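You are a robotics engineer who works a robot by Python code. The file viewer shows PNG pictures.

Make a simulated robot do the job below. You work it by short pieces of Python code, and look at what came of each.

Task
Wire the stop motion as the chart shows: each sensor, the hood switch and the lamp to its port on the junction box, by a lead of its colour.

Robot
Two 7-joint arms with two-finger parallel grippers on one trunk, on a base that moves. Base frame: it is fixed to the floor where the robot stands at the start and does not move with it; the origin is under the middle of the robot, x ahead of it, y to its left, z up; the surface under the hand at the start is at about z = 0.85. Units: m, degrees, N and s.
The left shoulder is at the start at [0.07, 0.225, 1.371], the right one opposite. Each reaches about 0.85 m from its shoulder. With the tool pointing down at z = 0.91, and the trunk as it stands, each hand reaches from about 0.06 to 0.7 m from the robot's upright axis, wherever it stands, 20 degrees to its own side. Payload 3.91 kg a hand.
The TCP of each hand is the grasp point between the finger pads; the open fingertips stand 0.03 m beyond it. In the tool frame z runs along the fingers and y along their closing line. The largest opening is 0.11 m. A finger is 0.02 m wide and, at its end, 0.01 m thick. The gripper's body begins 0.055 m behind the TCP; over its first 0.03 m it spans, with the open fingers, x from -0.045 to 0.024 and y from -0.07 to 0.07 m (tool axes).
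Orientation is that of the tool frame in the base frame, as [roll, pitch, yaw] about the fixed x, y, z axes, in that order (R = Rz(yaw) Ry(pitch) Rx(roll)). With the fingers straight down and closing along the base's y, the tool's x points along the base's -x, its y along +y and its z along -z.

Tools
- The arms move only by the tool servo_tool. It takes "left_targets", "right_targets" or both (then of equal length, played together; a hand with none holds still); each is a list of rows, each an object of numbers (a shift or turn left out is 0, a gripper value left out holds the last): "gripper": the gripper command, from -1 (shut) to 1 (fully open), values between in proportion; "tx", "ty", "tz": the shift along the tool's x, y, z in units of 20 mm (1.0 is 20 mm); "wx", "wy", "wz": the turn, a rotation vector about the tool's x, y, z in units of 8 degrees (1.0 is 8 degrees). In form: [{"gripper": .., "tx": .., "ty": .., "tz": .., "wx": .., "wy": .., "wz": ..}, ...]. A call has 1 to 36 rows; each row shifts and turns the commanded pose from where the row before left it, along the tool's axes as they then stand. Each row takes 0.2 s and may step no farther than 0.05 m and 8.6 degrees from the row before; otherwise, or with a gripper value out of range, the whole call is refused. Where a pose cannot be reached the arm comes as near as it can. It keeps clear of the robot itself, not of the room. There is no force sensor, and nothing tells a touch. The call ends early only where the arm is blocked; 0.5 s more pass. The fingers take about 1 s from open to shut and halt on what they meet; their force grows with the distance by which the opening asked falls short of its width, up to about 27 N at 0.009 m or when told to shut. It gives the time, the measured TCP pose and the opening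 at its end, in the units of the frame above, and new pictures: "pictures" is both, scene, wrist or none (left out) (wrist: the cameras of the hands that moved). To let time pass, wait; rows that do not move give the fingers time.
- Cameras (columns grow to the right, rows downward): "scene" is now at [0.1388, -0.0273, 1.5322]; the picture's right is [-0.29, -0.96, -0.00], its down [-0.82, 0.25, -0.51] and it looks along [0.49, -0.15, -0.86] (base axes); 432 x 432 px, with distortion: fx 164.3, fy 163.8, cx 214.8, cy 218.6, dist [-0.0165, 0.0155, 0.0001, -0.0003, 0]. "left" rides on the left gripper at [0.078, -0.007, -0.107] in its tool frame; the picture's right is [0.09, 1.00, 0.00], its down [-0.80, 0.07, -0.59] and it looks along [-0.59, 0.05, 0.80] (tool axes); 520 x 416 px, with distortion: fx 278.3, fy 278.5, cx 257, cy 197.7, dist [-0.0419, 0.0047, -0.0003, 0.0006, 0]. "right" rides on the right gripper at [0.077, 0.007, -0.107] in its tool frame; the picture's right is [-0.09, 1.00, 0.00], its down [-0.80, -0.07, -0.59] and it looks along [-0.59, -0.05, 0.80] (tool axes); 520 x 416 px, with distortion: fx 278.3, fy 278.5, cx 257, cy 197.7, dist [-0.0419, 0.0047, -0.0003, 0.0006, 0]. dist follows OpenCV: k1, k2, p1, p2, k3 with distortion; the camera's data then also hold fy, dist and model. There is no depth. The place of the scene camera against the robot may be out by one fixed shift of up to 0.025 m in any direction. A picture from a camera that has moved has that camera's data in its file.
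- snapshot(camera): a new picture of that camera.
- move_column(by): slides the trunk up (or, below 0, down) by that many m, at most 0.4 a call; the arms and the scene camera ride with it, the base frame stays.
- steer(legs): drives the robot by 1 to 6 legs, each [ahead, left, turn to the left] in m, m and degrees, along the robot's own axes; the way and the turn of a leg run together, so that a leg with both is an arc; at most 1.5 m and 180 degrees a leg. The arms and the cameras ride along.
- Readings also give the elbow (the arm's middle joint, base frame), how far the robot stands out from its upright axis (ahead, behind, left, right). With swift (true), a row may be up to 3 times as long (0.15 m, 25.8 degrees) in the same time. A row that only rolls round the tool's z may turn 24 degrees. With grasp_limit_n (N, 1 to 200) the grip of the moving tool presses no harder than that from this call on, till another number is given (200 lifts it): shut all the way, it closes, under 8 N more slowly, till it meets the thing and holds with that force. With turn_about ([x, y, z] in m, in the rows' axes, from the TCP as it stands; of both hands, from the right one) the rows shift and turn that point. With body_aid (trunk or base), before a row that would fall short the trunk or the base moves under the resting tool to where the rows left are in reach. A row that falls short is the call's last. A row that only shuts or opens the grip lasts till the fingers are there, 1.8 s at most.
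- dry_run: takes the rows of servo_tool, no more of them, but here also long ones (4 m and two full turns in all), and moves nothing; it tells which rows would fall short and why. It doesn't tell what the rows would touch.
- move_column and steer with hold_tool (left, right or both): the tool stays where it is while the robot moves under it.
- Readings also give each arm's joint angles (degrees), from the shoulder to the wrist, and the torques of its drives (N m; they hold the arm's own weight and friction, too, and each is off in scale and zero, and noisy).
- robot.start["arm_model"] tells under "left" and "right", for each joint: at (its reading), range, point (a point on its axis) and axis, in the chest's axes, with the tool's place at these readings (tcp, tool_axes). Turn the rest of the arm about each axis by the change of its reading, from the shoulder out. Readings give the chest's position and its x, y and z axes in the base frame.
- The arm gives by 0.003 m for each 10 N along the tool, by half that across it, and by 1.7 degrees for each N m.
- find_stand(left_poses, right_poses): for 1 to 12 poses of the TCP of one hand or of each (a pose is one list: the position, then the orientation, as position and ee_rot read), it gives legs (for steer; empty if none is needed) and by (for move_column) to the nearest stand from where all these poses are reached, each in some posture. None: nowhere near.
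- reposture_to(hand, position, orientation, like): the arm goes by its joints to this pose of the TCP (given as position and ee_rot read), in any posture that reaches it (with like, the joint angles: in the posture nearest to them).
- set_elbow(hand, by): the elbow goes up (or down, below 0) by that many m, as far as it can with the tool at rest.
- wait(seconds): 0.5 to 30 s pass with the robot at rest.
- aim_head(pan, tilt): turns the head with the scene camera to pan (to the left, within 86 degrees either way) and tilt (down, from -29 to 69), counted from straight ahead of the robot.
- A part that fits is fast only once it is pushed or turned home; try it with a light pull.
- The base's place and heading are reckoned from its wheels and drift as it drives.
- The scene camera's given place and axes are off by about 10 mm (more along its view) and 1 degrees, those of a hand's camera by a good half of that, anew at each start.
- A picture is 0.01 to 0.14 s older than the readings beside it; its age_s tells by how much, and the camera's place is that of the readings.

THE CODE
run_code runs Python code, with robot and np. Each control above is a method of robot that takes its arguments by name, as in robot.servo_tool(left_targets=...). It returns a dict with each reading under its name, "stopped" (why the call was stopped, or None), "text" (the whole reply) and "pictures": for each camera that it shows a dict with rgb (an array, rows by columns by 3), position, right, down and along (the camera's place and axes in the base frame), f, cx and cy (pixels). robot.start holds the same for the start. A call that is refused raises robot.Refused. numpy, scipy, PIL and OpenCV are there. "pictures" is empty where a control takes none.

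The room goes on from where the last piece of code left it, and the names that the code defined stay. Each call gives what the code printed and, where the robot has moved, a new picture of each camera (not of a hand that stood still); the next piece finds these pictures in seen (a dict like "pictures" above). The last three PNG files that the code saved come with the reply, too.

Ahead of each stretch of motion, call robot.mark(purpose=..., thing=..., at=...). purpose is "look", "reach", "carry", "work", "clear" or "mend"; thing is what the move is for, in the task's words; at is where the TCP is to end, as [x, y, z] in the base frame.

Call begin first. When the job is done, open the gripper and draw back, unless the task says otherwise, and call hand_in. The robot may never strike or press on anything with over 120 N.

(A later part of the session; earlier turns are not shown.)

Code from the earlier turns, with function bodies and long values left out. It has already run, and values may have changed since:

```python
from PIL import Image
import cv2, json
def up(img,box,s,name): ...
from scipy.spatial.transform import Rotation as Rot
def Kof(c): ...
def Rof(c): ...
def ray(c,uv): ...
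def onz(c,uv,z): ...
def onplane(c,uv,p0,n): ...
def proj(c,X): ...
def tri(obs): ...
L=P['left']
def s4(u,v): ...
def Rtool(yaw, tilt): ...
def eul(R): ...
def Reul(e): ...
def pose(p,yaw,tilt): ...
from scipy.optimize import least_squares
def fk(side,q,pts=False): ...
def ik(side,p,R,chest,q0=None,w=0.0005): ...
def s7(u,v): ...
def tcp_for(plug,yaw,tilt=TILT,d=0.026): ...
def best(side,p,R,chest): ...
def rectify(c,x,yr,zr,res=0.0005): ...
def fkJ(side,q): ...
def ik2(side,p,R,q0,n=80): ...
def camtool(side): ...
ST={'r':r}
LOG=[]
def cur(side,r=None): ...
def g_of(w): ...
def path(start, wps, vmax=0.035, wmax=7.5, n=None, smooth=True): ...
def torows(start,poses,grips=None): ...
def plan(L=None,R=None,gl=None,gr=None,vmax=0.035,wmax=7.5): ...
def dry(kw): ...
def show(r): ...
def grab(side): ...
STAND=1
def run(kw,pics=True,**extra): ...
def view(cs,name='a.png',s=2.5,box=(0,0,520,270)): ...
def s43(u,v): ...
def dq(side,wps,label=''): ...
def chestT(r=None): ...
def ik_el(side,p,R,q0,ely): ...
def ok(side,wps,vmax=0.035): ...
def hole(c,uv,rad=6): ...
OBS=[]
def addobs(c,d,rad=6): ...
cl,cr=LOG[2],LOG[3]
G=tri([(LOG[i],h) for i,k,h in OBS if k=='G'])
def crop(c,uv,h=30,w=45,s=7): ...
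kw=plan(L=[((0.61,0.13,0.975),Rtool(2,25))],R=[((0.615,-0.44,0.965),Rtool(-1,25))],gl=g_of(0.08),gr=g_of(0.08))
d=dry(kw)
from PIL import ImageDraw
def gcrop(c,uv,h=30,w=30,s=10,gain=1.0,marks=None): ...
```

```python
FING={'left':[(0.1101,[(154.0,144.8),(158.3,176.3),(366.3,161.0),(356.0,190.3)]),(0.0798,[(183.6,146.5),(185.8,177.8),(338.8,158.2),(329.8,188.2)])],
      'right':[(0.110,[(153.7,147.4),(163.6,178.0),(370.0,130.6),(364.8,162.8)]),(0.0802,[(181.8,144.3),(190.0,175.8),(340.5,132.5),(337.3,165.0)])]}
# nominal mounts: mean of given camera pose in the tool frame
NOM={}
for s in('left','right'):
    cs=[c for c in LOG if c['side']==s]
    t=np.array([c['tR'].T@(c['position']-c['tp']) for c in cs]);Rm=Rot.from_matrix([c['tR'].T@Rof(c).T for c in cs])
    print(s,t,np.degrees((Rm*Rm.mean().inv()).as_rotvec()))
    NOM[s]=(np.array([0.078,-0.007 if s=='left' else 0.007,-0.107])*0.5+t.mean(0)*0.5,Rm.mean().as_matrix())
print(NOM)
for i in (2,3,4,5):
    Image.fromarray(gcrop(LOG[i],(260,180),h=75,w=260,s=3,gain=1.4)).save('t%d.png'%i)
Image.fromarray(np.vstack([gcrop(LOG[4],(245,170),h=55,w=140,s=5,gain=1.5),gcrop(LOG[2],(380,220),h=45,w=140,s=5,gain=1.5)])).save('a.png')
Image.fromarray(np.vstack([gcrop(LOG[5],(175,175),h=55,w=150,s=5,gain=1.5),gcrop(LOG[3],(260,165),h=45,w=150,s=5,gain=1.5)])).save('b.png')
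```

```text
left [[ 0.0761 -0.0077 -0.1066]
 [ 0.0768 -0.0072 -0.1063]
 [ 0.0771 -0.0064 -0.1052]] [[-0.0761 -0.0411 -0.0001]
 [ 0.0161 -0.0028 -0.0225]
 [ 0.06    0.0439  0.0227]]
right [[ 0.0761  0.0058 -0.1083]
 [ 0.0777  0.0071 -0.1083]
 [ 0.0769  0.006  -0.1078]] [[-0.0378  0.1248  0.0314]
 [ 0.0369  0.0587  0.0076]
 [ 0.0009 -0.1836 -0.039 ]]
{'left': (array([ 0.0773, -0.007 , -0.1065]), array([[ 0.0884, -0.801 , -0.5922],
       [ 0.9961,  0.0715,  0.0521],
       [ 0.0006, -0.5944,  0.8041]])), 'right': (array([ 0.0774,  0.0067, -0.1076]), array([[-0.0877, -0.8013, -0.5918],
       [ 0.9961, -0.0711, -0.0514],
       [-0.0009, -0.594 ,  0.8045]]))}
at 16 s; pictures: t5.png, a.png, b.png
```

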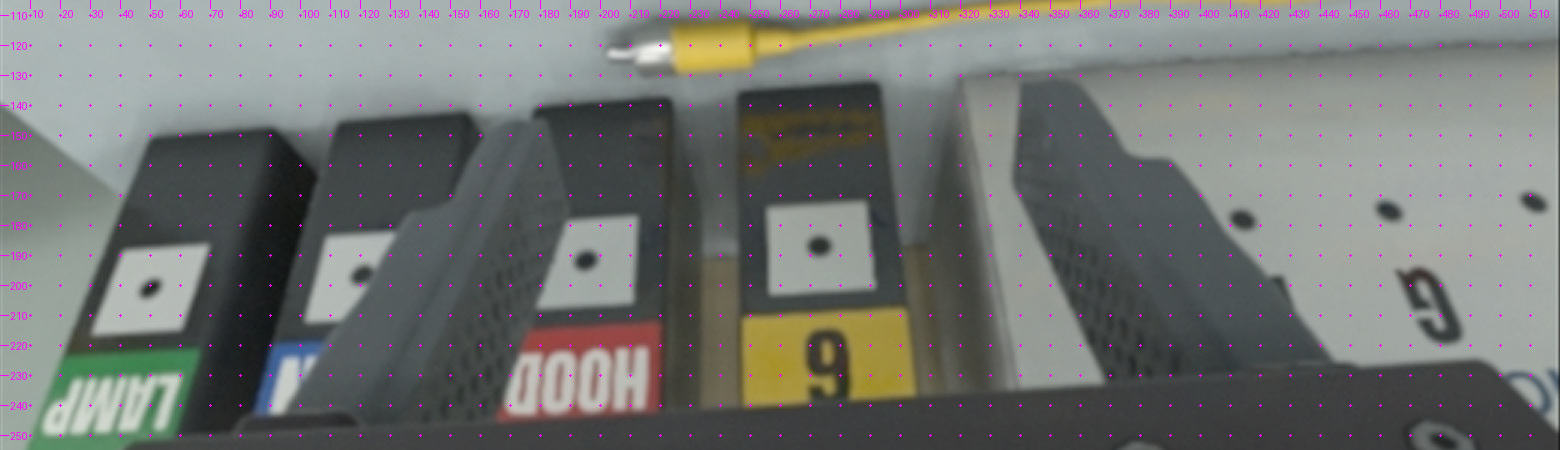

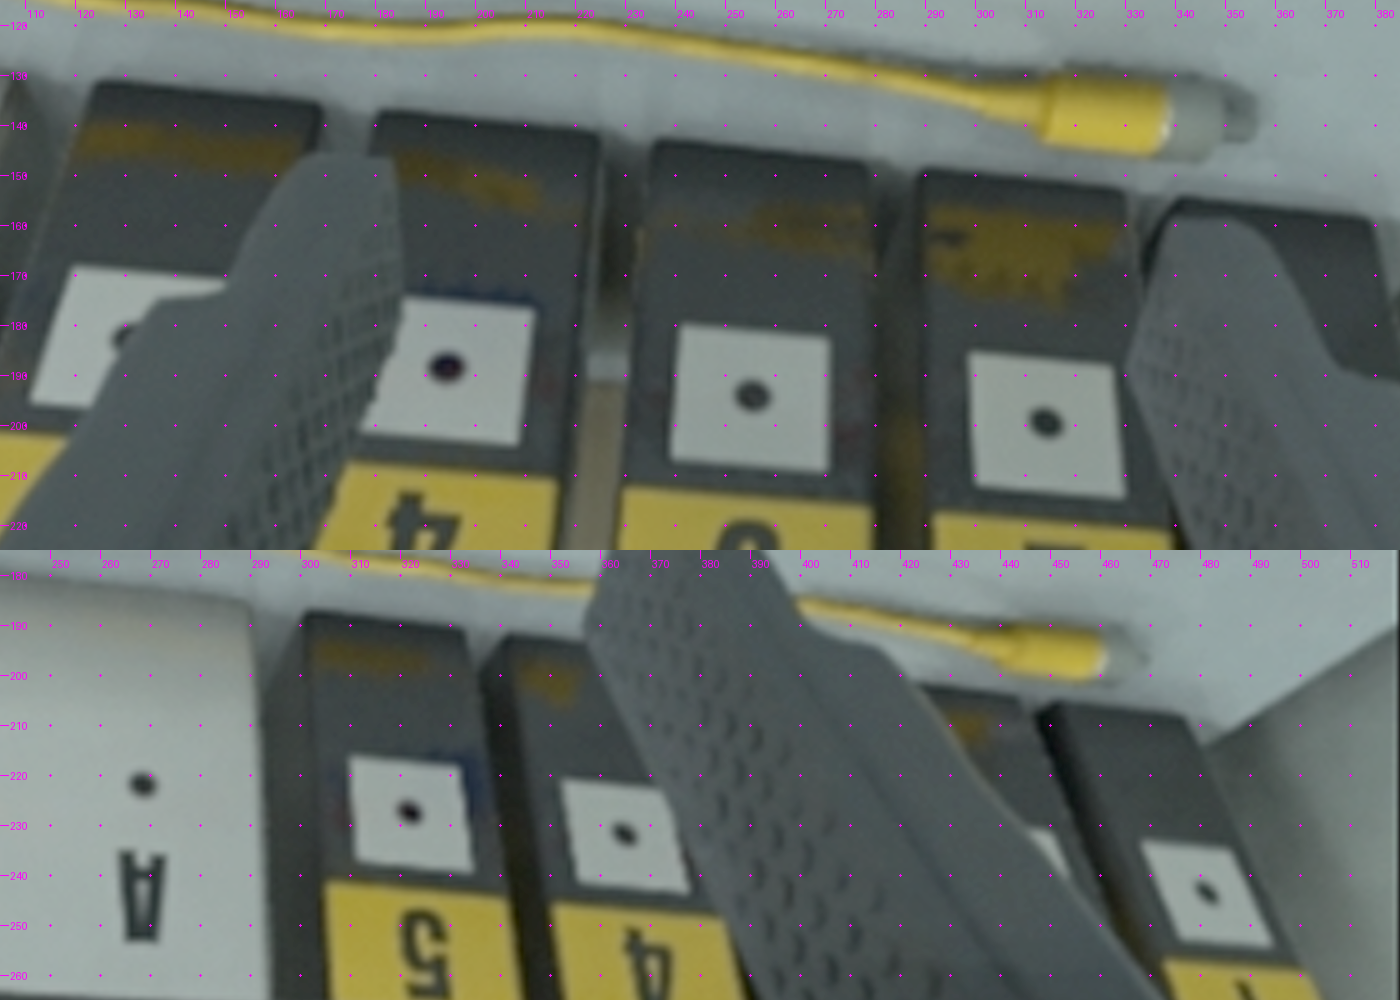

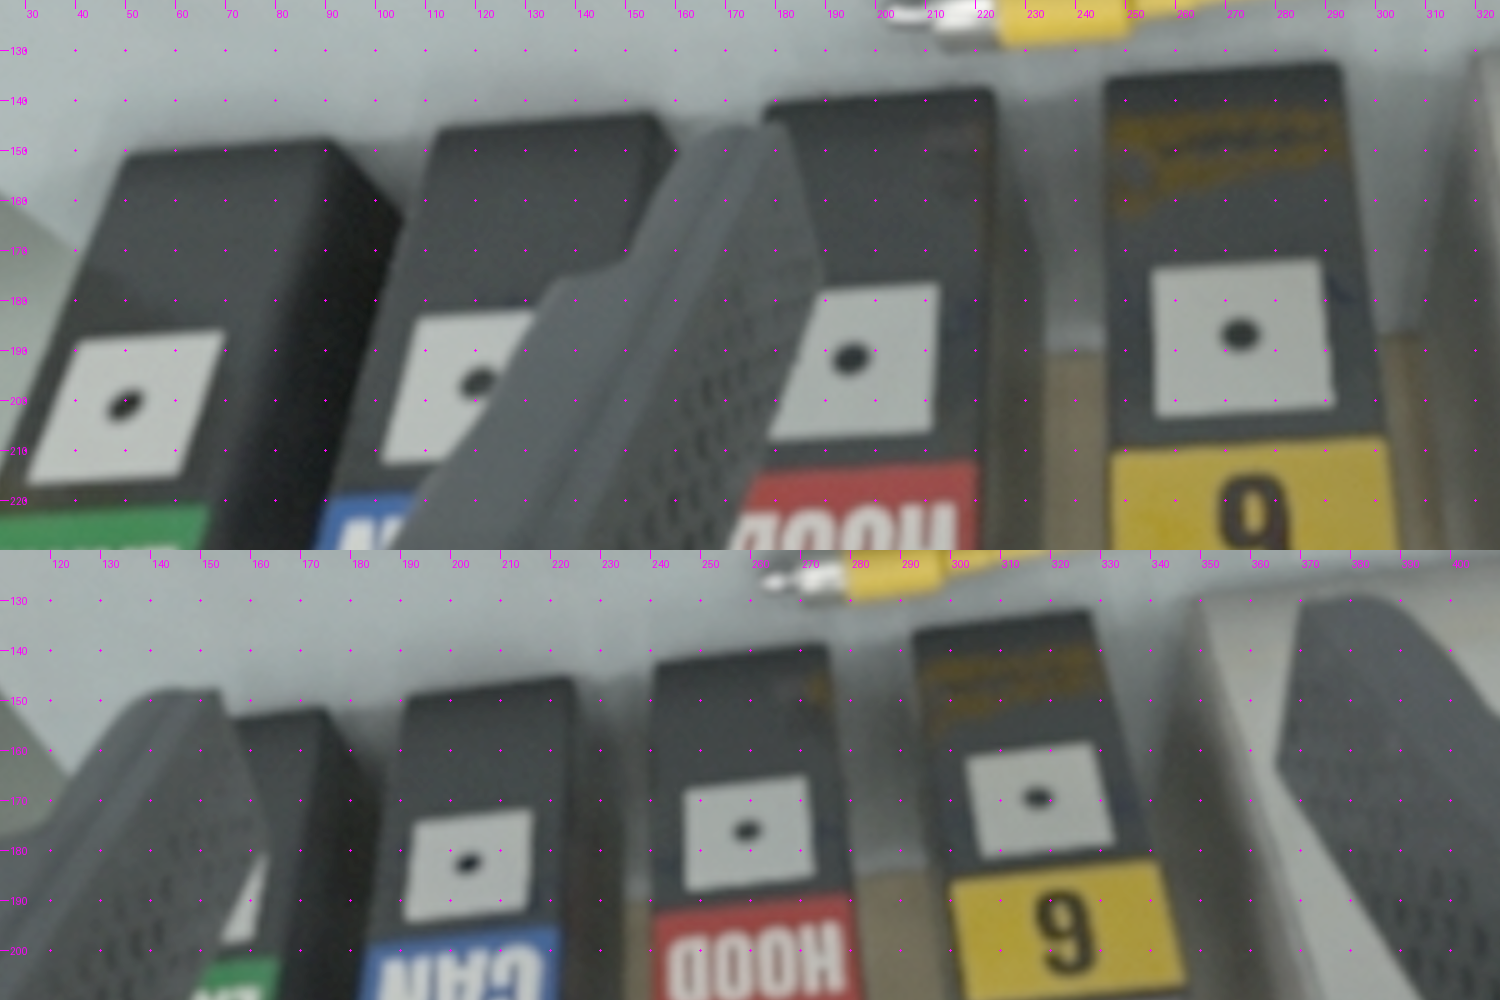

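```python
FEAT=[]  # (pic, socket, kind, sy, sz, uv)
def plate(i,k,pts):
    for (sy,sz),uv in zip([(-1,-1),(1,-1),(1,1),(-1,1)],pts):
        if uv: FEAT.append((i,k,'p',sy,sz,np.array(uv)))
def foot(i,k,pts):
    for sy,uv in zip((-1,1),pts):
        if uv: FEAT.append((i,k,'f',sy,0,np.array(uv)))
plate(4,'3',[(241.2,179.7),(271,182.4),(270.6,209.5),(238.9,206.7)]);plate(4,'2',[(298.5,185.1),(327.8,187.8),(330.3,214.9),(300,212.0)])
plate(4,'4',[None,(212,176.8),(208.6,204.2),None]);plate(4,'5',[(119.5,167.8),None,None,(110.7,195.6)])
foot(4,'5',[(123.8,131),(169,135.7)]);foot(4,'4',[(180.3,136.8),(225.3,141.3)]);foot(4,'3',[(235.3,142.7),(278.8,147)]);foot(4,'2',[(288.2,148.3),(330.3,152.7)]);foot(4,'1',[None,(379.3,158)])
plate(2,'5',[(310,216),(332,218.2),(334.7,239.6),(311,237.2)]);plate(2,'4',[(352.2,220.6),None,(378,243.9),(355.8,241.3)]);plate(2,'1',[(468,233),(486,234.8),(494.7,254.9),(475.8,252.9)])
foot(2,'5',[(300.5,186.8),(333,190.5)]);foot(2,'1',[(451,205.2),(477,207.8)])
plate(5,'LAMP',[(40.3,188.1),(69.8,186),(60.7,215.2),(30.1,216.9)]);plate(5,'CAN',[(108.2,183.2),None,None,(101,212.8)]);plate(5,'HOOD',[None,(212.6,176.4),(211.3,206.1),None]);plate(5,'6',[(255.3,173.6),(288.9,171.5),(292,201.3),(256,203.5)])
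foot(5,'LAMP',[(50,150.6),(90,147.2)]);foot(5,'CAN',[(112.3,145.6),(155,142.2)]);foot(5,'HOOD',[(177.8,140.5),(223.7,137)]);foot(5,'6',[(245.6,135.5),(293,132.2)])
plate(3,'CAN',[(192.8,174.2),(216.4,171.7),(215.2,192),(190.8,194.4)]);plate(3,'HOOD',[(246.8,167.8),(271.3,164.9),(273,185.3),(247.2,188.2)]);plate(3,'6',[(303,161.4),(328.3,158.3),(333,178.8),(306.2,181.7)])
foot(3,'CAN',[(191.3,149),(224.5,145)]);foot(3,'HOOD',[(240.8,142.3),(275.8,138.3)]);foot(3,'6',[(292.3,136),(328,131.7)])
BOXP='ABCDEFGHK'; LEFTS=['5','4','3','2','1']; RIGHTS=['6','HOOD','CAN','LAMP']
def rv(w): return cv2.Rodrigues(np.array(w,float))[0]
def toolpose(c):
    # mean of the TCP reading and of the pose implied by the picture's data
    t,Rm=NOM[c['side']]; R2=Rof(c).T@Rm.T; p2=c['position']-R2@t
    Rmean=c['tR']@rv(cv2.Rodrigues(c['tR'].T@R2)[0][:,0]/2)
    return (c['tp']+p2)/2,Rmean
def mkcam(c,p,R,he):
    t,Rm=NOM[c['side']]; t=t+he[:3]; Rm=Rm@rv(he[3:]); Rc=R@Rm
    o=dict(c); o['position']=p+R@t;o['right'],o['down'],o['along']=Rc[:,0],Rc[:,1],Rc[:,2]; o['p']=p;o['R']=R; return o
def sock(k,g,st):
    # g: [zs,zt,dA,s5,ds,s6,dr,plate,footw,footdx]; st: (x,y of port E, heading)
    if k in BOXP: s=(4-BOXP.index(k))*g[2]
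    elif k in LEFTS: s=g[3]+LEFTS.index(k)*g[4]
    else: s=g[5]-RIGHTS.index(k)*g[6]
    ey=np.array([-np.sin(st[2]),np.cos(st[2]),0]); return np.array([st[0],st[1],g[0]])+s*ey,ey
CAL=dict(g=np.array([0.905,0.85,0.042,0.237,0.058,-0.24,0.067,0.015,0.0225,0.0]),he={'left':np.zeros(6),'right':np.zeros(6)},st={1:np.array([0.718,-0.2,-0.02])},fo=np.array([0.0,0.01]),dp={})
def BA(ids=None,sp=0.0005,sr=0.1,verbose=True):
    ids=ids or sorted(set([o[0] for o in OBS]+[f[0] for f in FEAT])); sts=sorted(set(LOG[i]['stand'] for i in ids))
    TP={i:toolpose(LOG[i]) for i in ids}
    x0=np.r_[CAL['g'],CAL['he']['left'],CAL['he']['right'],CAL['fo'],np.concatenate([CAL['st'][s] for s in sts]),np.concatenate([CAL['dp'].get(i,np.zeros(6)) for i in ids])]
    def unpack(x):
        o=24+3*len(sts)
        return x[:10],{'left':x[10:16],'right':x[16:22]},x[22:24],{s:x[24+3*j:27+3*j] for j,s in enumerate(sts)},{i:x[o+6*j:o+6*j+6] for j,i in enumerate(ids)}
    byid={i:([o for o in OBS if o[0]==i],[f for f in FEAT if f[0]==i]) for i in ids}
    def res(x,parts=False):
        g,he,fo,st,dp=unpack(x); out=[];pp={}
        for i in ids:
            c=LOG[i];cam=mkcam(c,TP[i][0]+dp[i][:3],rv(dp[i][3:])@TP[i][1],he[c['side']]); X=[];U=[];W=[]
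            for _,k,h in byid[i][0]: X.append(sock(k,g,st[c['stand']])[0]);U.append(h);W.append(1/0.15)
            for _,k,kind,sy,sz,uv in byid[i][1]:
                s,ey=sock(k,g,st[c['stand']])
                if kind=='p': X.append(s+ey*sy*g[7]+[0,0,sz*g[7]]);W.append(1/0.3)
                else: X.append(np.r_[(s+ey*sy*g[8])[:2]+[g[9],0],g[1]]);W.append(1/0.5)
                U.append(uv)
            e=proj(cam,X)-np.array(U); pp[i]=e; out.append((e*np.array(W)[:,None]).ravel())
            out.append(dp[i][:3]/sp);out.append(dp[i][3:]/np.radians(sr))
        for s in('left','right'):
            cam=mkcam(dict(LOG[0 if s=='left' else 1]),np.zeros(3),np.eye(3),he[s])
            for w,pts in FING[s]:
                h=w/2+fo[0]; e=proj(cam,[(fo[1],-h,0.03),(-fo[1],-h,0.03),(fo[1],h,0.03),(-fo[1],h,0.03)])-np.array(pts); pp[(s,w)]=e; out.append(e.ravel()/0.5)
            out.append(he[s][:3]/0.005);out.append(he[s][3:]/np.radians(0.6))
        out.append([g[9]/0.001,fo[0]/0.001])
        return pp if parts else np.concatenate(out)
    s=least_squares(res,x0,x_scale=0.001,loss='soft_l1',f_scale=2.5,max_nfev=30)
    g,he,fo,st,dp=unpack(s.x); CAL.update(g=g,he=he,fo=fo); CAL['st'].update(st);CAL['dp'].update(dp)
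    sd=np.sqrt(np.diag(np.linalg.inv(s.jac.T@s.jac)))
    if verbose:
        print('cost',s.cost,'g',g,'sd',sd[:10]);print('fo',fo,'st',st,sd[24:27])
        for j,k in enumerate(he): print(k,he[k][:3]*1000,np.degrees(he[k][3:]),'sd',sd[10+6*j:13+6*j]*1000,np.degrees(sd[13+6*j:16+6*j]))
        for i,e in res(s.x,True).items(): print(i,'rms %.2f'%np.sqrt((e**2).mean()),(np.round(dp[i][:3]*1000,2),np.round(np.degrees(dp[i][3:]),2)) if i in dp else np.round(e.ravel(),1))
BA()
```

```text
cost 43.99172393606668 g [ 0.9099  0.8516  0.04    0.2252  0.055  -0.2353  0.0651  0.0143  0.0219  0.0018] sd [0.0009 0.001  0.0001 0.0003 0.0001 0.0003 0.0002 0.     0.0001 0.0003]
fo [0.0006 0.0095] st {1: array([ 0.7131, -0.1997, -0.0197])} [0.0011 0.0004 0.0016]
left [-0.8481 -1.1184  6.7119] [-0.1762 -0.1639  0.1018] sd [0.7916 0.3316 1.1068] [0.2346 0.1105 0.0696]
right [-7.0093 -3.7836  6.3434] [-0.4822  0.3593 -0.1528] sd [0.7665 0.3481 1.1129] [0.2439 0.1203 0.0687]
2 rms 0.19 (array([-0.28, -0.14,  0.05]), array([ 0.01,  0.02, -0.02]))
3 rms 0.20 (array([ 0.  ,  0.61, -0.37]), array([0.02, 0.04, 0.03]))
4 rms 0.26 (array([0.25, 0.13, 0.59]), array([-0.05, -0.03,  0.05]))
5 rms 0.26 (array([ 0.03, -0.6 , -0.23]), array([-0.03, -0.04, -0.01]))
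('left', 0.1101) rms 0.23 [-0.  -0.4  0.2 -0.4 -0.  -0.  -0.2 -0.1]
('left', 0.0798) rms 0.21 [-0.   0.1  0.2  0.  -0.3  0.5  0.1  0.1]
('right', 0.11) rms 0.24 [-0.  -0.2  0.2 -0.2  0.2 -0.3 -0.1  0.4]
('right', 0.0802) rms 0.22 [-0.2  0.5 -0.2  0.   0.1 -0.  -0.   0.1]
at 16 s; pictures: none, as the robot has not moved
```

```python
def cam(c):
    p,R=toolpose(c); d=CAL['dp'].get(c['id'],np.zeros(6))
    return mkcam(c,p+d[:3],rv(d[3:])@R,CAL['he'][c['side']])
def chroma(rgb,col):
    a=rgb.astype(float); R_,G_,B_=a[...,0],a[...,1],a[...,2]
    v={'y':(R_+G_)/2-B_,'r':R_-(G_+B_)/2,'b':B_-(R_+G_)/2,'g':G_-(R_+B_)/2}[col]
    return v/(a.max(2)+25)
TH=np.linspace(0,2*np.pi,28,endpoint=False)
def ring(c0,a,s,r):
    u=np.cross(a,[0.3,0.2,1]);u/=np.linalg.norm(u);v=np.cross(a,u)
    return c0+a*s+r*(np.outer(np.cos(TH),u)+np.outer(np.sin(TH),v))
def hull(cm,c0,a,s0,r0,s1,r1):
    q=proj(cm,np.vstack([ring(c0,a,s0,r0),ring(c0,a,s1,r1)])); h=cv2.convexHull(q.astype(np.float32),returnPoints=False)[:,0]; return q[h]
def cover(q,U,sg=0.55):
    e=np.roll(q,-1,0)-q; l=np.linalg.norm(e,axis=1); k=l>1e-6; n=np.c_[e[k,1],-e[k,0]]/l[k,None]; qq=q[k]
    if ((q.mean(0)-qq)*n).sum(1).mean()>0: n=-n
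    d=(U@n.T-(qq*n).sum(1)).max(1); return 1/(1+np.exp(np.clip(d/sg,-30,30)))
DIM=dict(rb=0.0075,lb=0.021,rc=0.0073,lc=0.0105,lr=0.011,r0=0.0038,r1=0.003,lp=0.009,rp=0.003)
def parts(D):  # s=0 at the boundary of body and collar
    return [(-D['lb']-D['lr'],D['r1'],-D['lb'],D['r0'],1),(-D['lb'],D['rb'],0,D['rb'],1),(0,D['rc'],D['lc'],D['rc'],0)]
def render(cm,c0,a,D,U):
    ps=parts(D); sc=np.dot(cm['position']-c0,a)
    order=sorted(ps,key=lambda p:-(0 if p[0]<=sc<=p[2] else min(abs(p[0]-sc),abs(p[2]-sc))))
    out=np.zeros(len(U))
    for s0,r0,s1,r1,val in order:
        cv=cover(hull(cm,c0,a,s0,r0,s1,r1),U); out=out*(1-cv)+val*cv
    return out
def roi(cm,c0,a,D,col,pad=0.004,back=0.006):
    q=hull(cm,c0,a,-D['lb']-back,D['rb']+pad,D['lc']*0.6,D['rb']+pad)
    u0,v0=np.maximum(np.floor(q.min(0)).astype(int),0);u1,v1=np.minimum(np.ceil(q.max(0)).astype(int),[519,415])
    yy,xx=np.mgrid[v0:v1+1,u0:u1+1];U=np.c_[xx.ravel(),yy.ravel()].astype(float); k=cover(q,U)>0.5; U=U[k]
    M=chroma(cm['rgb'],col)[U[:,1].astype(int),U[:,0].astype(int)]
    lo,hi=np.percentile(M,20),np.percentile(M,85)
    return U,np.clip((M-lo)/(hi-lo),0,1)
def adir(h,e=0): return np.array([np.cos(h)*np.cos(e),np.sin(h)*np.cos(e),np.sin(e)])
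def fitplug(cs,col,c0,h,free=(),z=None):
    x=np.r_[c0[0],c0[1],np.radians(h),c0[2],[DIM[k] for k in free]]
    for it in range(3):
        D=dict(DIM);D.update(zip(free,x[4:])); rs=[roi(cm,np.array([x[0],x[1],x[3]]),adir(x[2]),D,col) for cm in cs]
        def f(x):
            D=dict(DIM);D.update(zip(free,x[4:])); 
            return np.concatenate([render(cm,np.array([x[0],x[1],x[3]]),adir(x[2]),D,U)-M for cm,(U,M) in zip(cs,rs)]+[[0 if z is None else (x[3]-z)*1e4]])
        s=least_squares(f,x,x_scale=np.r_[1e-3,1e-3,0.05,1e-3,[1e-3]*len(free)],diff_step=None,max_nfev=20,loss='soft_l1',f_scale=0.3);x=s.x
    return np.array([x[0],x[1],x[3]]),np.degrees(x[2]),x[4:],np.sqrt((s.fun**2).mean())
def outline(cm,c0,a,D=None,s=6,h=35,w=50):
    D=D or DIM; uv=proj(cm,c0-a*0.005)[0]; u0,v0=int(uv[0]-w),int(uv[1]-h)
    im=cv2.warpAffine(cm['rgb'],np.array([[s,0,-u0*s],[0,s,-v0*s]],float),(2*w*s,2*h*s),flags=cv2.INTER_CUBIC).copy()
    for s0,r0,s1,r1,val in parts(D)+[(D['lc'],D['rp'],D['lc']+D['lp'],D['rp'],0)]:
        q=(hull(cm,c0,a,s0,r0,s1,r1)-[u0,v0])*s; cv2.polylines(im,[np.round(q).astype(np.int32)],True,(255,0,255),1)
    return im
cs={i:cam(LOG[i]) for i in (2,3,4,5)}
ZT=CAL['g'][1]; PL={}; ims=[]
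for nm,col,ids,uv,h in [('bL','b',(4,2),(200,72),89),('rL','r',(4,2),(356,69),89),('y1L','y',(4,2),(338,140),89),('y1R','y',(5,3),(224,122),-91),('bR','b',(5,3),(34,80),-91)]:
    c0=onz(cs[ids[0]],uv,ZT+0.0075)
    c0,hh,dd,e=fitplug([cs[i] for i in ids],col,c0,h,('rb','lb')); print(nm,c0,hh,dd,e); PL[nm]=(c0,hh)
    ims.append(np.hstack([outline(cs[i],c0,adir(np.radians(hh)),dict(DIM,rb=dd[0],lb=dd[1]),h=22) for i in ids]))
Image.fromarray(np.vstack(ims)).save('a.png')
```

```text
bL [0.6389 0.0841 0.8568] 88.2147452986598 [0.0067 0.0211] 0.05344585991665539
rL [0.6213 0.1933 0.8562] 85.6232822689682 [0.0067 0.0212] 0.06966867772361568
y1L [0.6951 0.2073 0.8571] 88.18838291873165 [0.0068 0.0216] 0.0693742976846114
y1R [ 0.6826 -0.4712  0.8581] -90.05738423257345 [0.0069 0.0221] 0.06812148387568309
bR [ 0.6252 -0.5938  0.8566] -91.111013663751 [0.0068 0.0207] 0.05475899592069859
at 16 s; pictures: a.png
```

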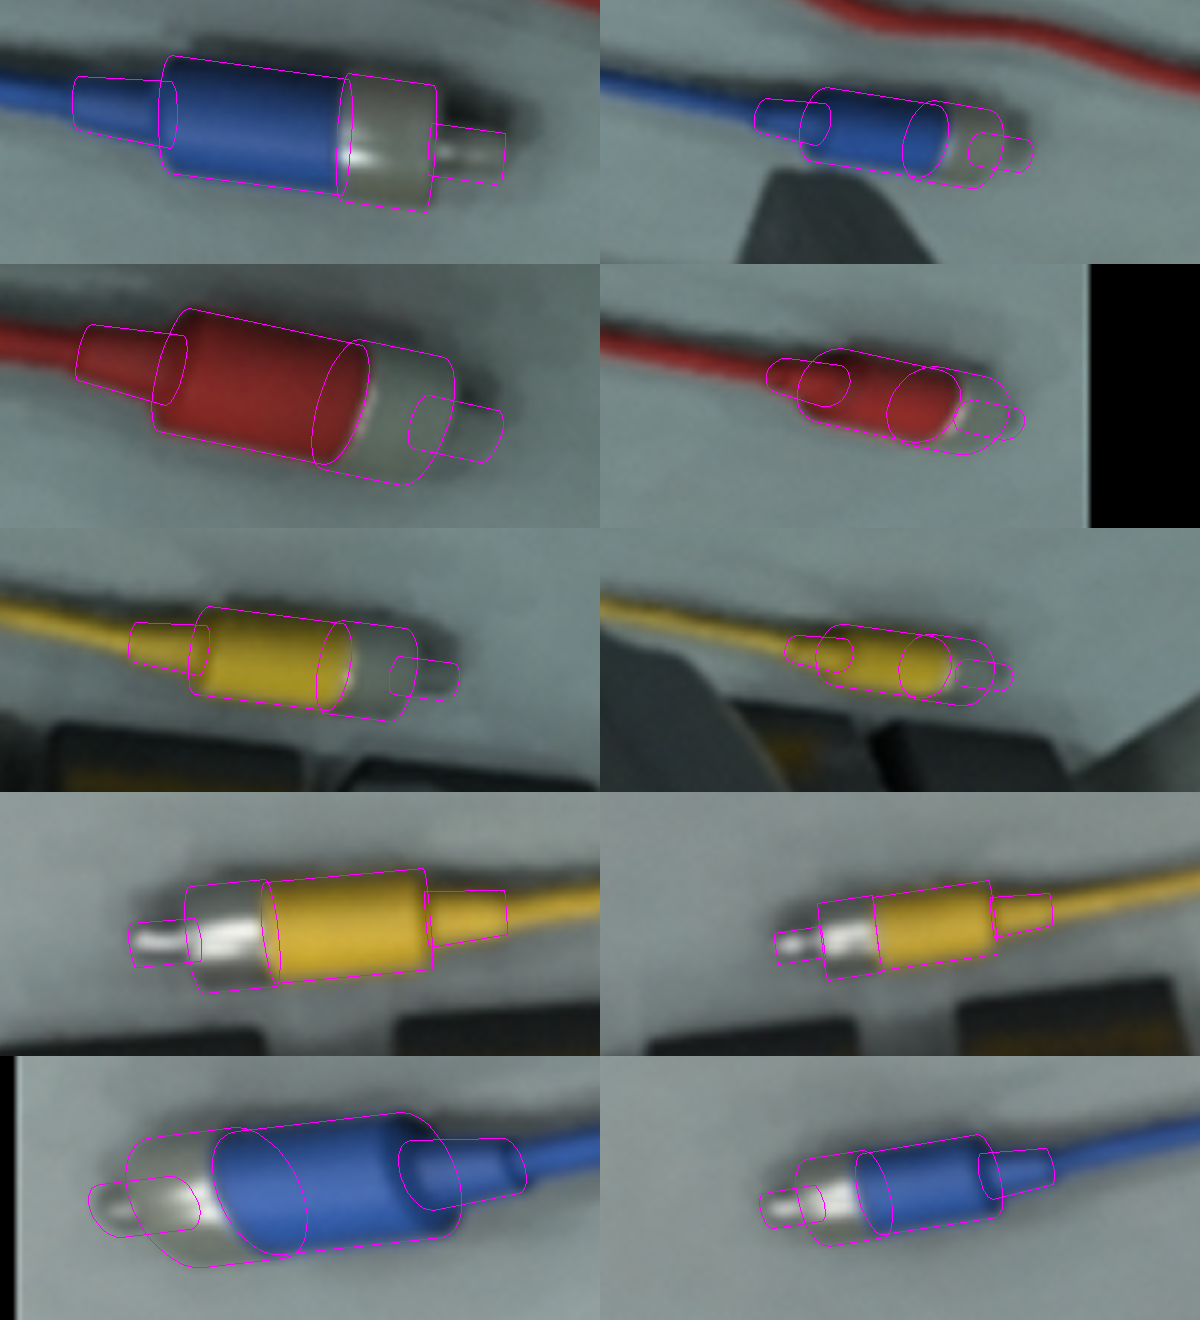

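```python
DIM.update(rb=0.0068,rc=0.007,lb=0.0212)
ZP=0.857
tl={s:mkcam(dict(LOG[0 if s=='left' else 1]),np.zeros(3),np.eye(3),CAL['he'][s]) for s in('left','right')}
Image.fromarray(np.vstack([np.hstack([gcrop(LOG[4],(50,280),h=45,w=55,s=6,gain=2.2),gcrop(LOG[4],(465,295),h=45,w=55,s=6,gain=2.2)]),np.hstack([gcrop(LOG[5],(50,280),h=45,w=55,s=6,gain=2.2),gcrop(LOG[5],(465,255),h=45,w=55,s=6,gain=2.2)])])).save('a.png')
for s,pts in(('left',[(46,252),(484,278)]),('right',[(42,253),(493,225)])):
    for z in(-0.055,-0.06): print(s,z,[onz(tl[s],uv,z) for uv in pts])
def trace(cm,col,us,v0,v1,z=0.852):
    M=chroma(cm['rgb'],col); out=[]
    for u in us:
        m=M[v0:v1,u]; k=m.argmax(); w=np.clip(m-m.max()*0.5,0,None)*(abs(np.arange(len(m))-k)<7)
        out.append(onz(cm,(u,v0+(w*np.arange(len(m))).sum()/w.sum()),z)[:2])
    return np.array(out)
print('blue',trace(cs[5],'b',range(120,520,40),20,90).T)
print('y1',trace(cs[5],'y',range(280,520,40),85,128).T)
print('y1',trace(cs[4],'y',range(20,300,40),90,136).T)
def facex(y,st=None):
    s=CAL['st'][st or STAND]; return s[0]-np.tan(s[2])*(y-s[1])
nf=np.array([1,np.tan(CAL['st'][1][2]),0])
print('tops',onplane(cs[3],(326,211),(facex(-0.2)+0.002,-0.2,0),nf),onplane(cs[3],(376,221),(facex(-0.2),-0.2,0),nf),onplane(cs[4],(254,251),(facex(-0.2)+0.002,-0.2,0),nf))
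print({k:sock(k,CAL['g'],CAL['st'][1])[0] for k in list(BOXP)+LEFTS+RIGHTS})
```

```text
left -0.055 [array([ 0.0224, -0.055 , -0.055 ]), array([ 0.022 ,  0.0567, -0.055 ])]
left -0.06 [array([ 0.0285, -0.0498, -0.06  ]), array([ 0.0281,  0.0495, -0.06  ])]
right -0.055 [array([ 0.0231, -0.055 , -0.055 ]), array([ 0.0232,  0.0543, -0.055 ])]
right -0.06 [array([ 0.0282, -0.0487, -0.06  ]), array([ 0.0283,  0.0487, -0.06  ])]
blue [[ 0.6271  0.6261  0.6283  0.6318  0.6318  0.6281  0.6301  0.6338  0.6289  0.6285]
 [-0.5356 -0.506  -0.4785 -0.4512 -0.4236 -0.3968 -0.3699 -0.3421 -0.3174 -0.2912]]
y1 [[ 0.6876  0.6841  0.6835  0.684   0.6865  0.6851]
 [-0.4246 -0.391  -0.3578 -0.3247 -0.2904 -0.2578]]
y1 [[ 0.6939  0.6945  0.6918  0.6958  0.6974  0.6915  0.694 ]
 [-0.0816 -0.0463 -0.0095  0.0249  0.0609  0.0978  0.1348]]
tops [ 0.7105 -0.4344  0.9621] [ 0.7094 -0.3898  0.9798] [0.7217 0.1362 0.9625]
{'A': array([ 0.7163, -0.0396,  0.9099]), 'B': array([ 0.7155, -0.0796,  0.9099]), 'C': array([ 0.7147, -0.1196,  0.9099]), 'D': array([ 0.7139, -0.1597,  0.9099]), 'E': array([ 0.7131, -0.1997,  0.9099]), 'F': array([ 0.7123, -0.2397,  0.9099]), 'G': array([ 0.7116, -0.2797,  0.9099]), 'H': array([ 0.7108, -0.3197,  0.9099]), 'K': array([ 0.71  , -0.3597,  0.9099]), '5': array([0.7176, 0.0255, 0.9099]), '4': array([0.7186, 0.0804, 0.9099]), '3': array([0.7197, 0.1354, 0.9099]), '2': array([0.7208, 0.1904, 0.9099]), '1': array([0.7219, 0.2454, 0.9099]), '6': array([ 0.7085, -0.4349,  0.9099]), 'HOOD': array([ 0.7072, -0.5   ,  0.9099]), 'CAN': array([ 0.7059, -0.5651,  0.9099]), 'LAMP': array([ 0.7047, -0.6303,  0.9099])}
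at 16 s; pictures: a.png
```

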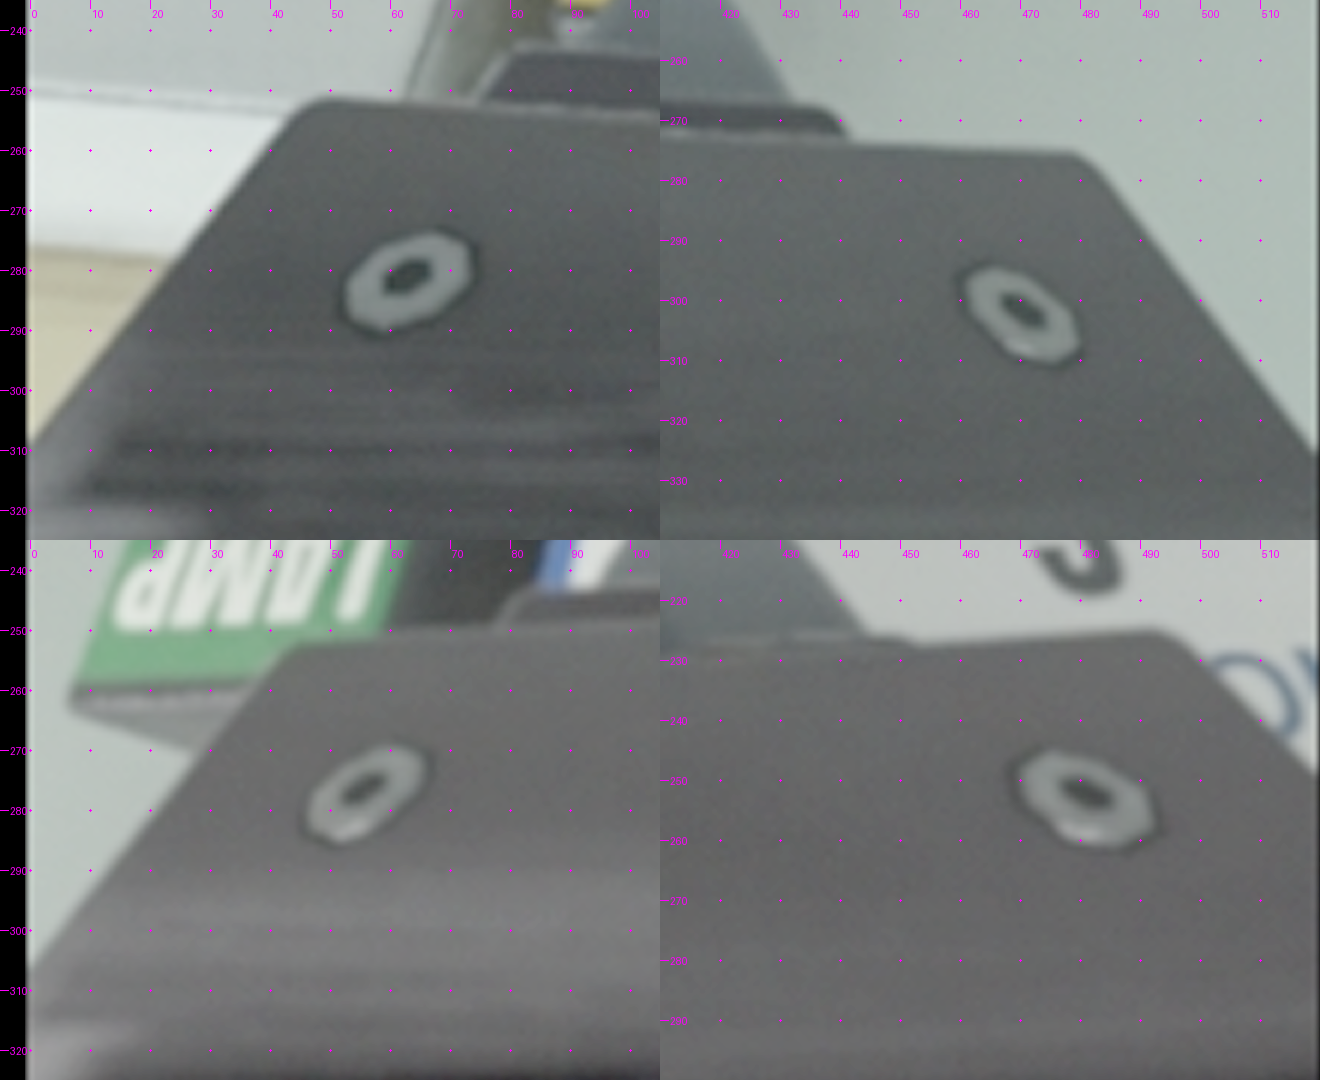

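```python
H0=np.degrees(CAL['st'][1][2])
def tipose(tip,yaw,tilt,roll=0):
    R=Rtool(yaw,tilt)
    if roll: R=rv(adir(np.radians(yaw))*np.radians(roll))@R
    return np.array(tip,float)-0.03*R[:,2],R
yl,yr=0.2023,-0.4662
hl=tipose((facex(yl)-0.016,yl,0.877),H0,28);hr=tipose((facex(yr)-0.016,yr,0.877),H0,28)
robot.mark(purpose="reach",thing="rear yellow lead",at=list(map(float,hl[0])))
kw=plan(L=[hl],R=[hr],gl=g_of(0.036),gr=g_of(0.036),vmax=0.025)
d=dry(kw)
if 'every' in d['text']:
    o=run(kw); view([o['left'],o['right']]); print(hl[0],hr[0])
```

```text
DRY left hand would fall short: row 3, 4, 5, 6, 7 (row 3: the arm would meet the robot's body; short by 0.011 m and 0.0 degrees; another posture of the arm reaches the last pose; with body_aid the robot looks for a place from which the rows are in reach)
at 16 s; pictures: scene
```

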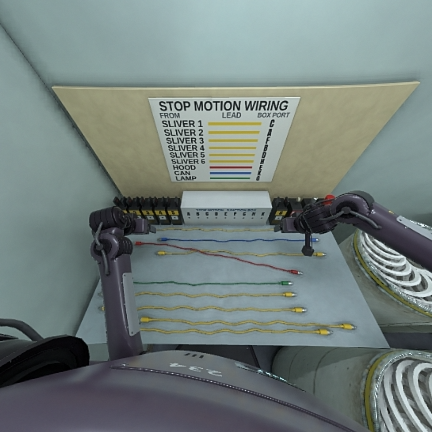

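```python
p0,R0=cur('left')
for ely in (0.15,0.18,0.21,0.24,0.27,0.3,0.33,0.36,0.4):
    q,e,el,ew=ik_el('left',p0,R0,ST['r']['left_joint angles'],ely);print('  ',ely,np.round(q),round(e,3),el,ew)
q0=np.array(ST['r']['left_joint angles']);print(fkJ('left',q0)[3][3])
cp,cR=chestT()
for tgt in [((0.64,0.17,0.945),Rtool(H0,28))]:
  for ely in (0.3,0.33,0.36):
    q,e,el,ew=ik_el('left',tgt[0],tgt[1],q0,ely);print(ely,np.round(q),e,ew)
    print(np.array([cR@fkJ('left',q0+(q-q0)*t)[0]+cp for t in np.linspace(0,1,6)]).T)
```

```text
0.15 [ 11. -17.  52. 117. -84. -94.  43.] 0.004 [ 0.1364  0.1541 -0.2832] [ 0.2841 -0.0199  1.0445]
   0.18 [ -7. -11.  27. 123.  -7. -88.  -9.] 0.0 [ 0.0488  0.1801 -0.2964] [0.2038 0.0238 1.0316]
   0.21 [ -8.  -4.  16. 122.  35. -88. -38.] 0.0 [ 0.047   0.21   -0.2995] [0.2083 0.0535 1.0286]
   0.24 [ -5.   2.   9. 119.  63. -90. -57.] 0.0 [ 0.0614  0.24   -0.3002] [0.2287 0.0798 1.0278]
   0.27 [ -3.   8.   4. 117.  81. -93. -69.] 0.0 [ 0.0742  0.27   -0.2973] [0.2475 0.1064 1.0306]
   0.3 [ -2.   9.   3. 117.  84. -94. -70.] 0.031 [ 0.0756  0.2769 -0.2962] [0.2503 0.1128 1.0318]
   0.33 [ -2.  10.   3. 117.  84. -94. -70.] 0.067 [ 0.0754  0.2788 -0.2959] [0.2505 0.1148 1.0321]
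   0.36 [ -2.  10.   3. 117.  84. -94. -69.] 0.103 [ 0.0752  0.2807 -0.2956] [0.2507 0.1167 1.0324]
   0.4 [ -2.  11.   2. 117.  84. -94. -69.] 0.15 [ 0.0749  0.2831 -0.2951] [0.2509 0.1191 1.0329]
[ 0.0473  0.1789 -0.2961]
0.3 [ -3.  12.  36. 107. -76. -68.  57.] 6.148479045576727e-06 [0.2493 0.1367 1.0365]
[[0.6078 0.6287 0.6441 0.652  0.6509 0.64  ]
 [0.1307 0.1428 0.1505 0.1559 0.1616 0.17  ]
 [0.9757 0.9737 0.9699 0.9634 0.9547 0.945 ]]
0.33 [ -5.  18.  32. 107. -75. -63.  64.] 5.551115123125783e-15 [0.2443 0.1685 1.0459]
[[0.6078 0.6314 0.6487 0.657  0.6544 0.64  ]
 [0.1307 0.1437 0.1507 0.1549 0.1601 0.17  ]
 [0.9757 0.9756 0.973  0.9664 0.9564 0.945 ]]
0.36 [ -8.  25.  27. 107. -73. -59.  70.] 2.0168932357630915e-07 [0.2409 0.1999 1.0594]
[[0.6078 0.6342 0.6535 0.6622 0.658  0.64  ]
 [0.1307 0.1451 0.1515 0.1542 0.1587 0.17  ]
 [0.9757 0.978  0.9769 0.9702 0.9586 0.945 ]]
at 16 s; pictures: none, as the robot has not moved
```

```python
p=np.array([0.64,0.175,0.945]);R=Rtool(H0,28)
q,e,el,ew=ik_el('left',p,R,[-5,18,32,107,-75,-63,64],0.345);print(q,e,ew)
try:
    r=robot.reposture_to(hand='left',position=list(map(float,p)),orientation=list(map(float,eul(R))),like=list(map(float,q)));ST['r']=r;show(r)
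    a=grab('left');view([a])
    dq('left',[hl,tipose((0.659,0.197,0.854),90+H0,15),((0.6,-0.05,0.96),Rtool(20,15)),((0.68,-0.32,0.935),Rtool(0,15))],'H')
except robot.Refused as e: print(e)
```

```text
[ -6.5356  21.3674  30.2995 106.521  -74.4472 -60.8823  66.2006] 2.2887833992611187e-14 [0.2426 0.1842 1.0521]
t 19.1 stopped None
  left [0.6401, 0.1757, 0.9444] [180.0, 28.1, 178.9] w 0.0798 q [-6.4, 21.3, 31.0, 107.2, -76.2, -60.9, 67.6] el [0.2411, 0.1827, 1.0504]
  right [0.615, -0.4383, 0.9633] [-179.5, 24.9, 179.2] w 0.0802 q [58.4, 47.8, -70.7, 97.9, -63.2, -34.0, 113.3] el [0.2733, -0.6196, 1.2151]
H 29 every row is in reach
at 19 s; pictures: scene, left, a.png
```

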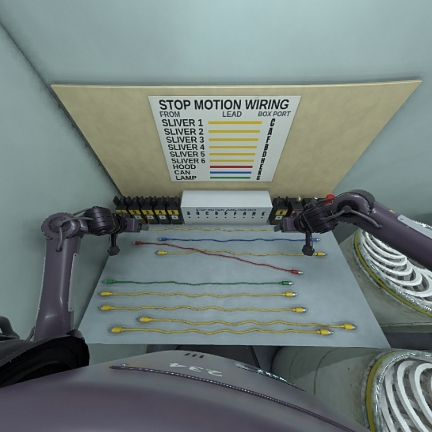

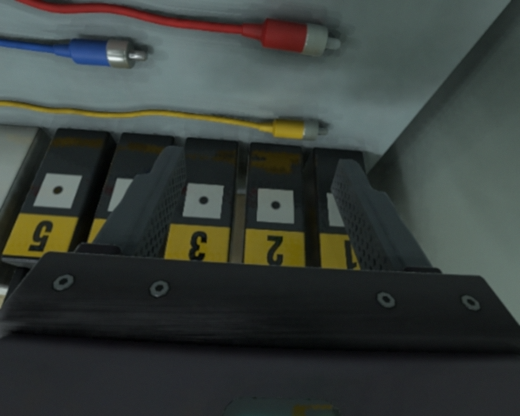

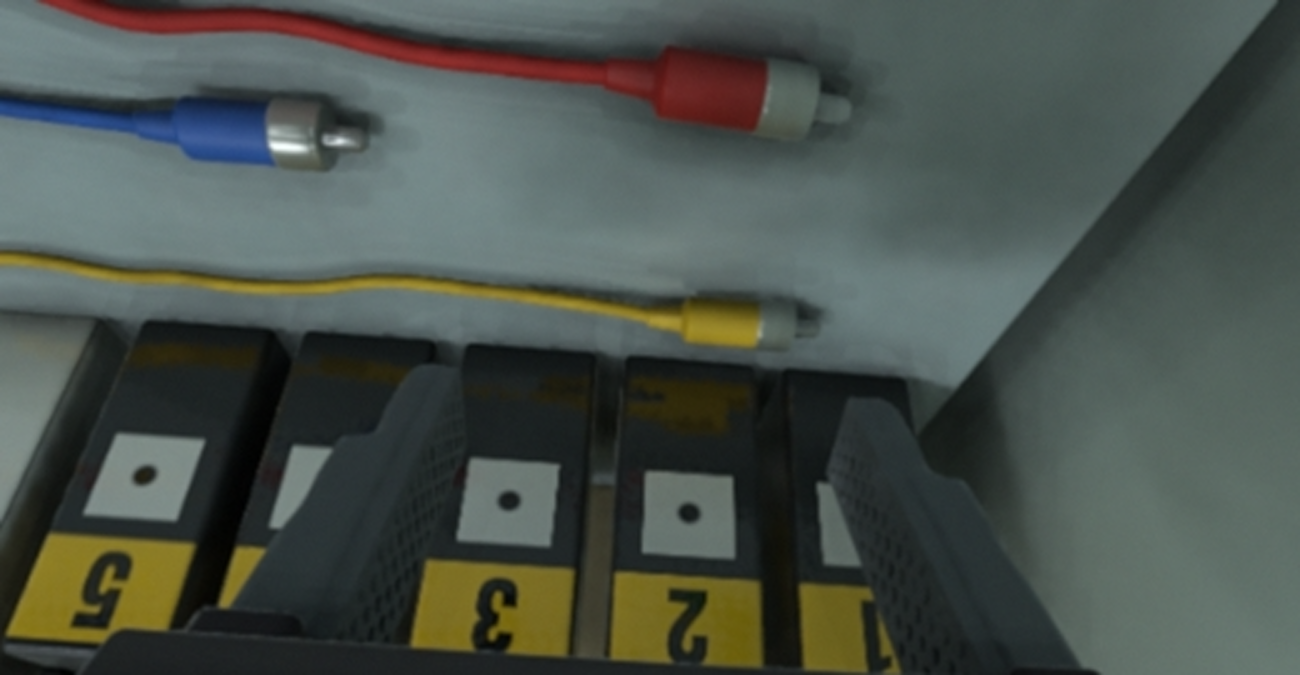

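```python
ALLS=list(BOXP)+LEFTS+RIGHTS
def SK(k,st=None): return sock(k,CAL['g'],CAL['st'][st or STAND])[0]
PLUGGED=set()
def autoholes(c,add=True,tol=6):
    cm=cam(c); g=c['rgb'].astype(float).mean(2); out={}
    for k in ALLS:
        if k in PLUGGED: continue
        X=SK(k,c['stand']); dep=(X-cm['position'])@cm['along']
        if dep<0.08: continue
        uv=proj(cm,X)[0]; rad=max(5,0.0033*278/dep+3)
        if not(rad+2<uv[0]<517-rad and rad+2<uv[1]<262): continue
        h=hole(c,uv,rad+2)
        if h is None: continue
        h=hole(c,h,rad)
        if h is None or np.linalg.norm(h-uv)>tol: continue
        ringv=np.array([g[int(round(h[1]+(rad-0.7)*np.sin(t))),int(round(h[0]+(rad-0.7)*np.cos(t)))] for t in TH])
        cen=g[int(round(h[1])),int(round(h[0]))]
        if ringv.min()>0.8*np.median(ringv) and cen<0.6*np.median(ringv) and np.median(ringv)>70:
            out[k]=h; print('   ',c['id'],k,np.round(h,2),'d',np.round(h-uv,2))
    if add:
        OBS[:]=[o for o in OBS if o[0]!=c['id']]+[(c['id'],k,h) for k,h in out.items()]
    return out
def refine(c,sp=0.0006,sr=0.1,extra=None):
    obs=[(k,h) for i,k,h in OBS if i==c['id']]
    if extra: obs=obs+extra
    if not obs: return cam(c)
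    p,R=toolpose(c); X=np.array([SK(k,c['stand']) for k,h in obs]);U=np.array([h for k,h in obs])
    f=lambda d: np.r_[((proj(mkcam(c,p+d[:3],rv(d[3:])@R,CAL['he'][c['side']]),X)-U)/0.2).ravel(),d[:3]/sp,d[3:]/np.radians(sr)]
    s=least_squares(f,np.zeros(6),x_scale=0.001); CAL['dp'][c['id']]=s.x
    print('   refine',c['id'],np.round(s.x[:3]*1000,2),np.round(np.degrees(s.x[3:]),2),'res',np.round(np.abs(s.fun[:-6]).max()*0.2,2)); return cam(c)
autoholes(LOG[6]);refine(LOG[6])
kw=plan(L=[hl],R=[hr],gl=g_of(0.036),gr=g_of(0.036),vmax=0.025)
d=dry(kw)
if 'every' in d['text']:
    o=run(kw); view([o['left'],o['right']]); print(hl[0],hr[0])
    for s in o: autoholes(o[s]); cm=refine(o[s]); print(s,cm['p'],eul(cm['R']))
```

```text
6 5 [ 57.4  189.73] d [-0.44 -0.7 ]
    6 3 [203.23 199.85] d [ 0.15 -0.64]
    6 2 [275.18 204.76] d [ 0.26 -0.63]
   refine 6 [ 0.66 -0.17  0.2 ] [ 0.01 -0.02  0.04] res 0.08
DRY every row is in reach
t 21.3 stopped None
  left [0.6909, 0.2002, 0.9037] [-179.8, 27.7, 178.9] w 0.0366 q [-2.3, 26.6, 24.2, 92.1, -58.7, -55.5, 53.2] el [0.2699, 0.2026, 1.0592]
  right [0.6788, -0.4647, 0.9026] [179.4, 27.9, 178.7] w 0.0361 q [56.2, 40.6, -73.4, 77.6, -47.0, -28.9, 96.0] el [0.2974, -0.5924, 1.1977]
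  pic left 7
  pic right 8
[0.6909 0.2026 0.9035] [ 0.6778 -0.4659  0.9035]
    7 4 [ 31.22 220.54] d [-0.74 -0.73]
    7 3 [134.45 227.8 ] d [-0.42 -0.83]
    7 2 [237.6  234.61] d [-0.61 -0.94]
   refine 7 [0.22 0.3  0.4 ] [ 0.04 -0.01  0.02] res 0.15
left [0.6917 0.2007 0.9035] [-179.9792   27.6776  178.8944]
    8 K [471.13 207.92] d [2.39 0.19]
    8 CAN [ 84.3  234.82] d [-1.04 -0.26]
   refine 8 [ 1.18 -0.32 -0.43] [-0.09  0.01  0.01] res 0.06
right [ 0.6807 -0.4655  0.9032] [179.5977  27.9058 178.786 ]
at 21 s; pictures: scene, right, left, a.png
```

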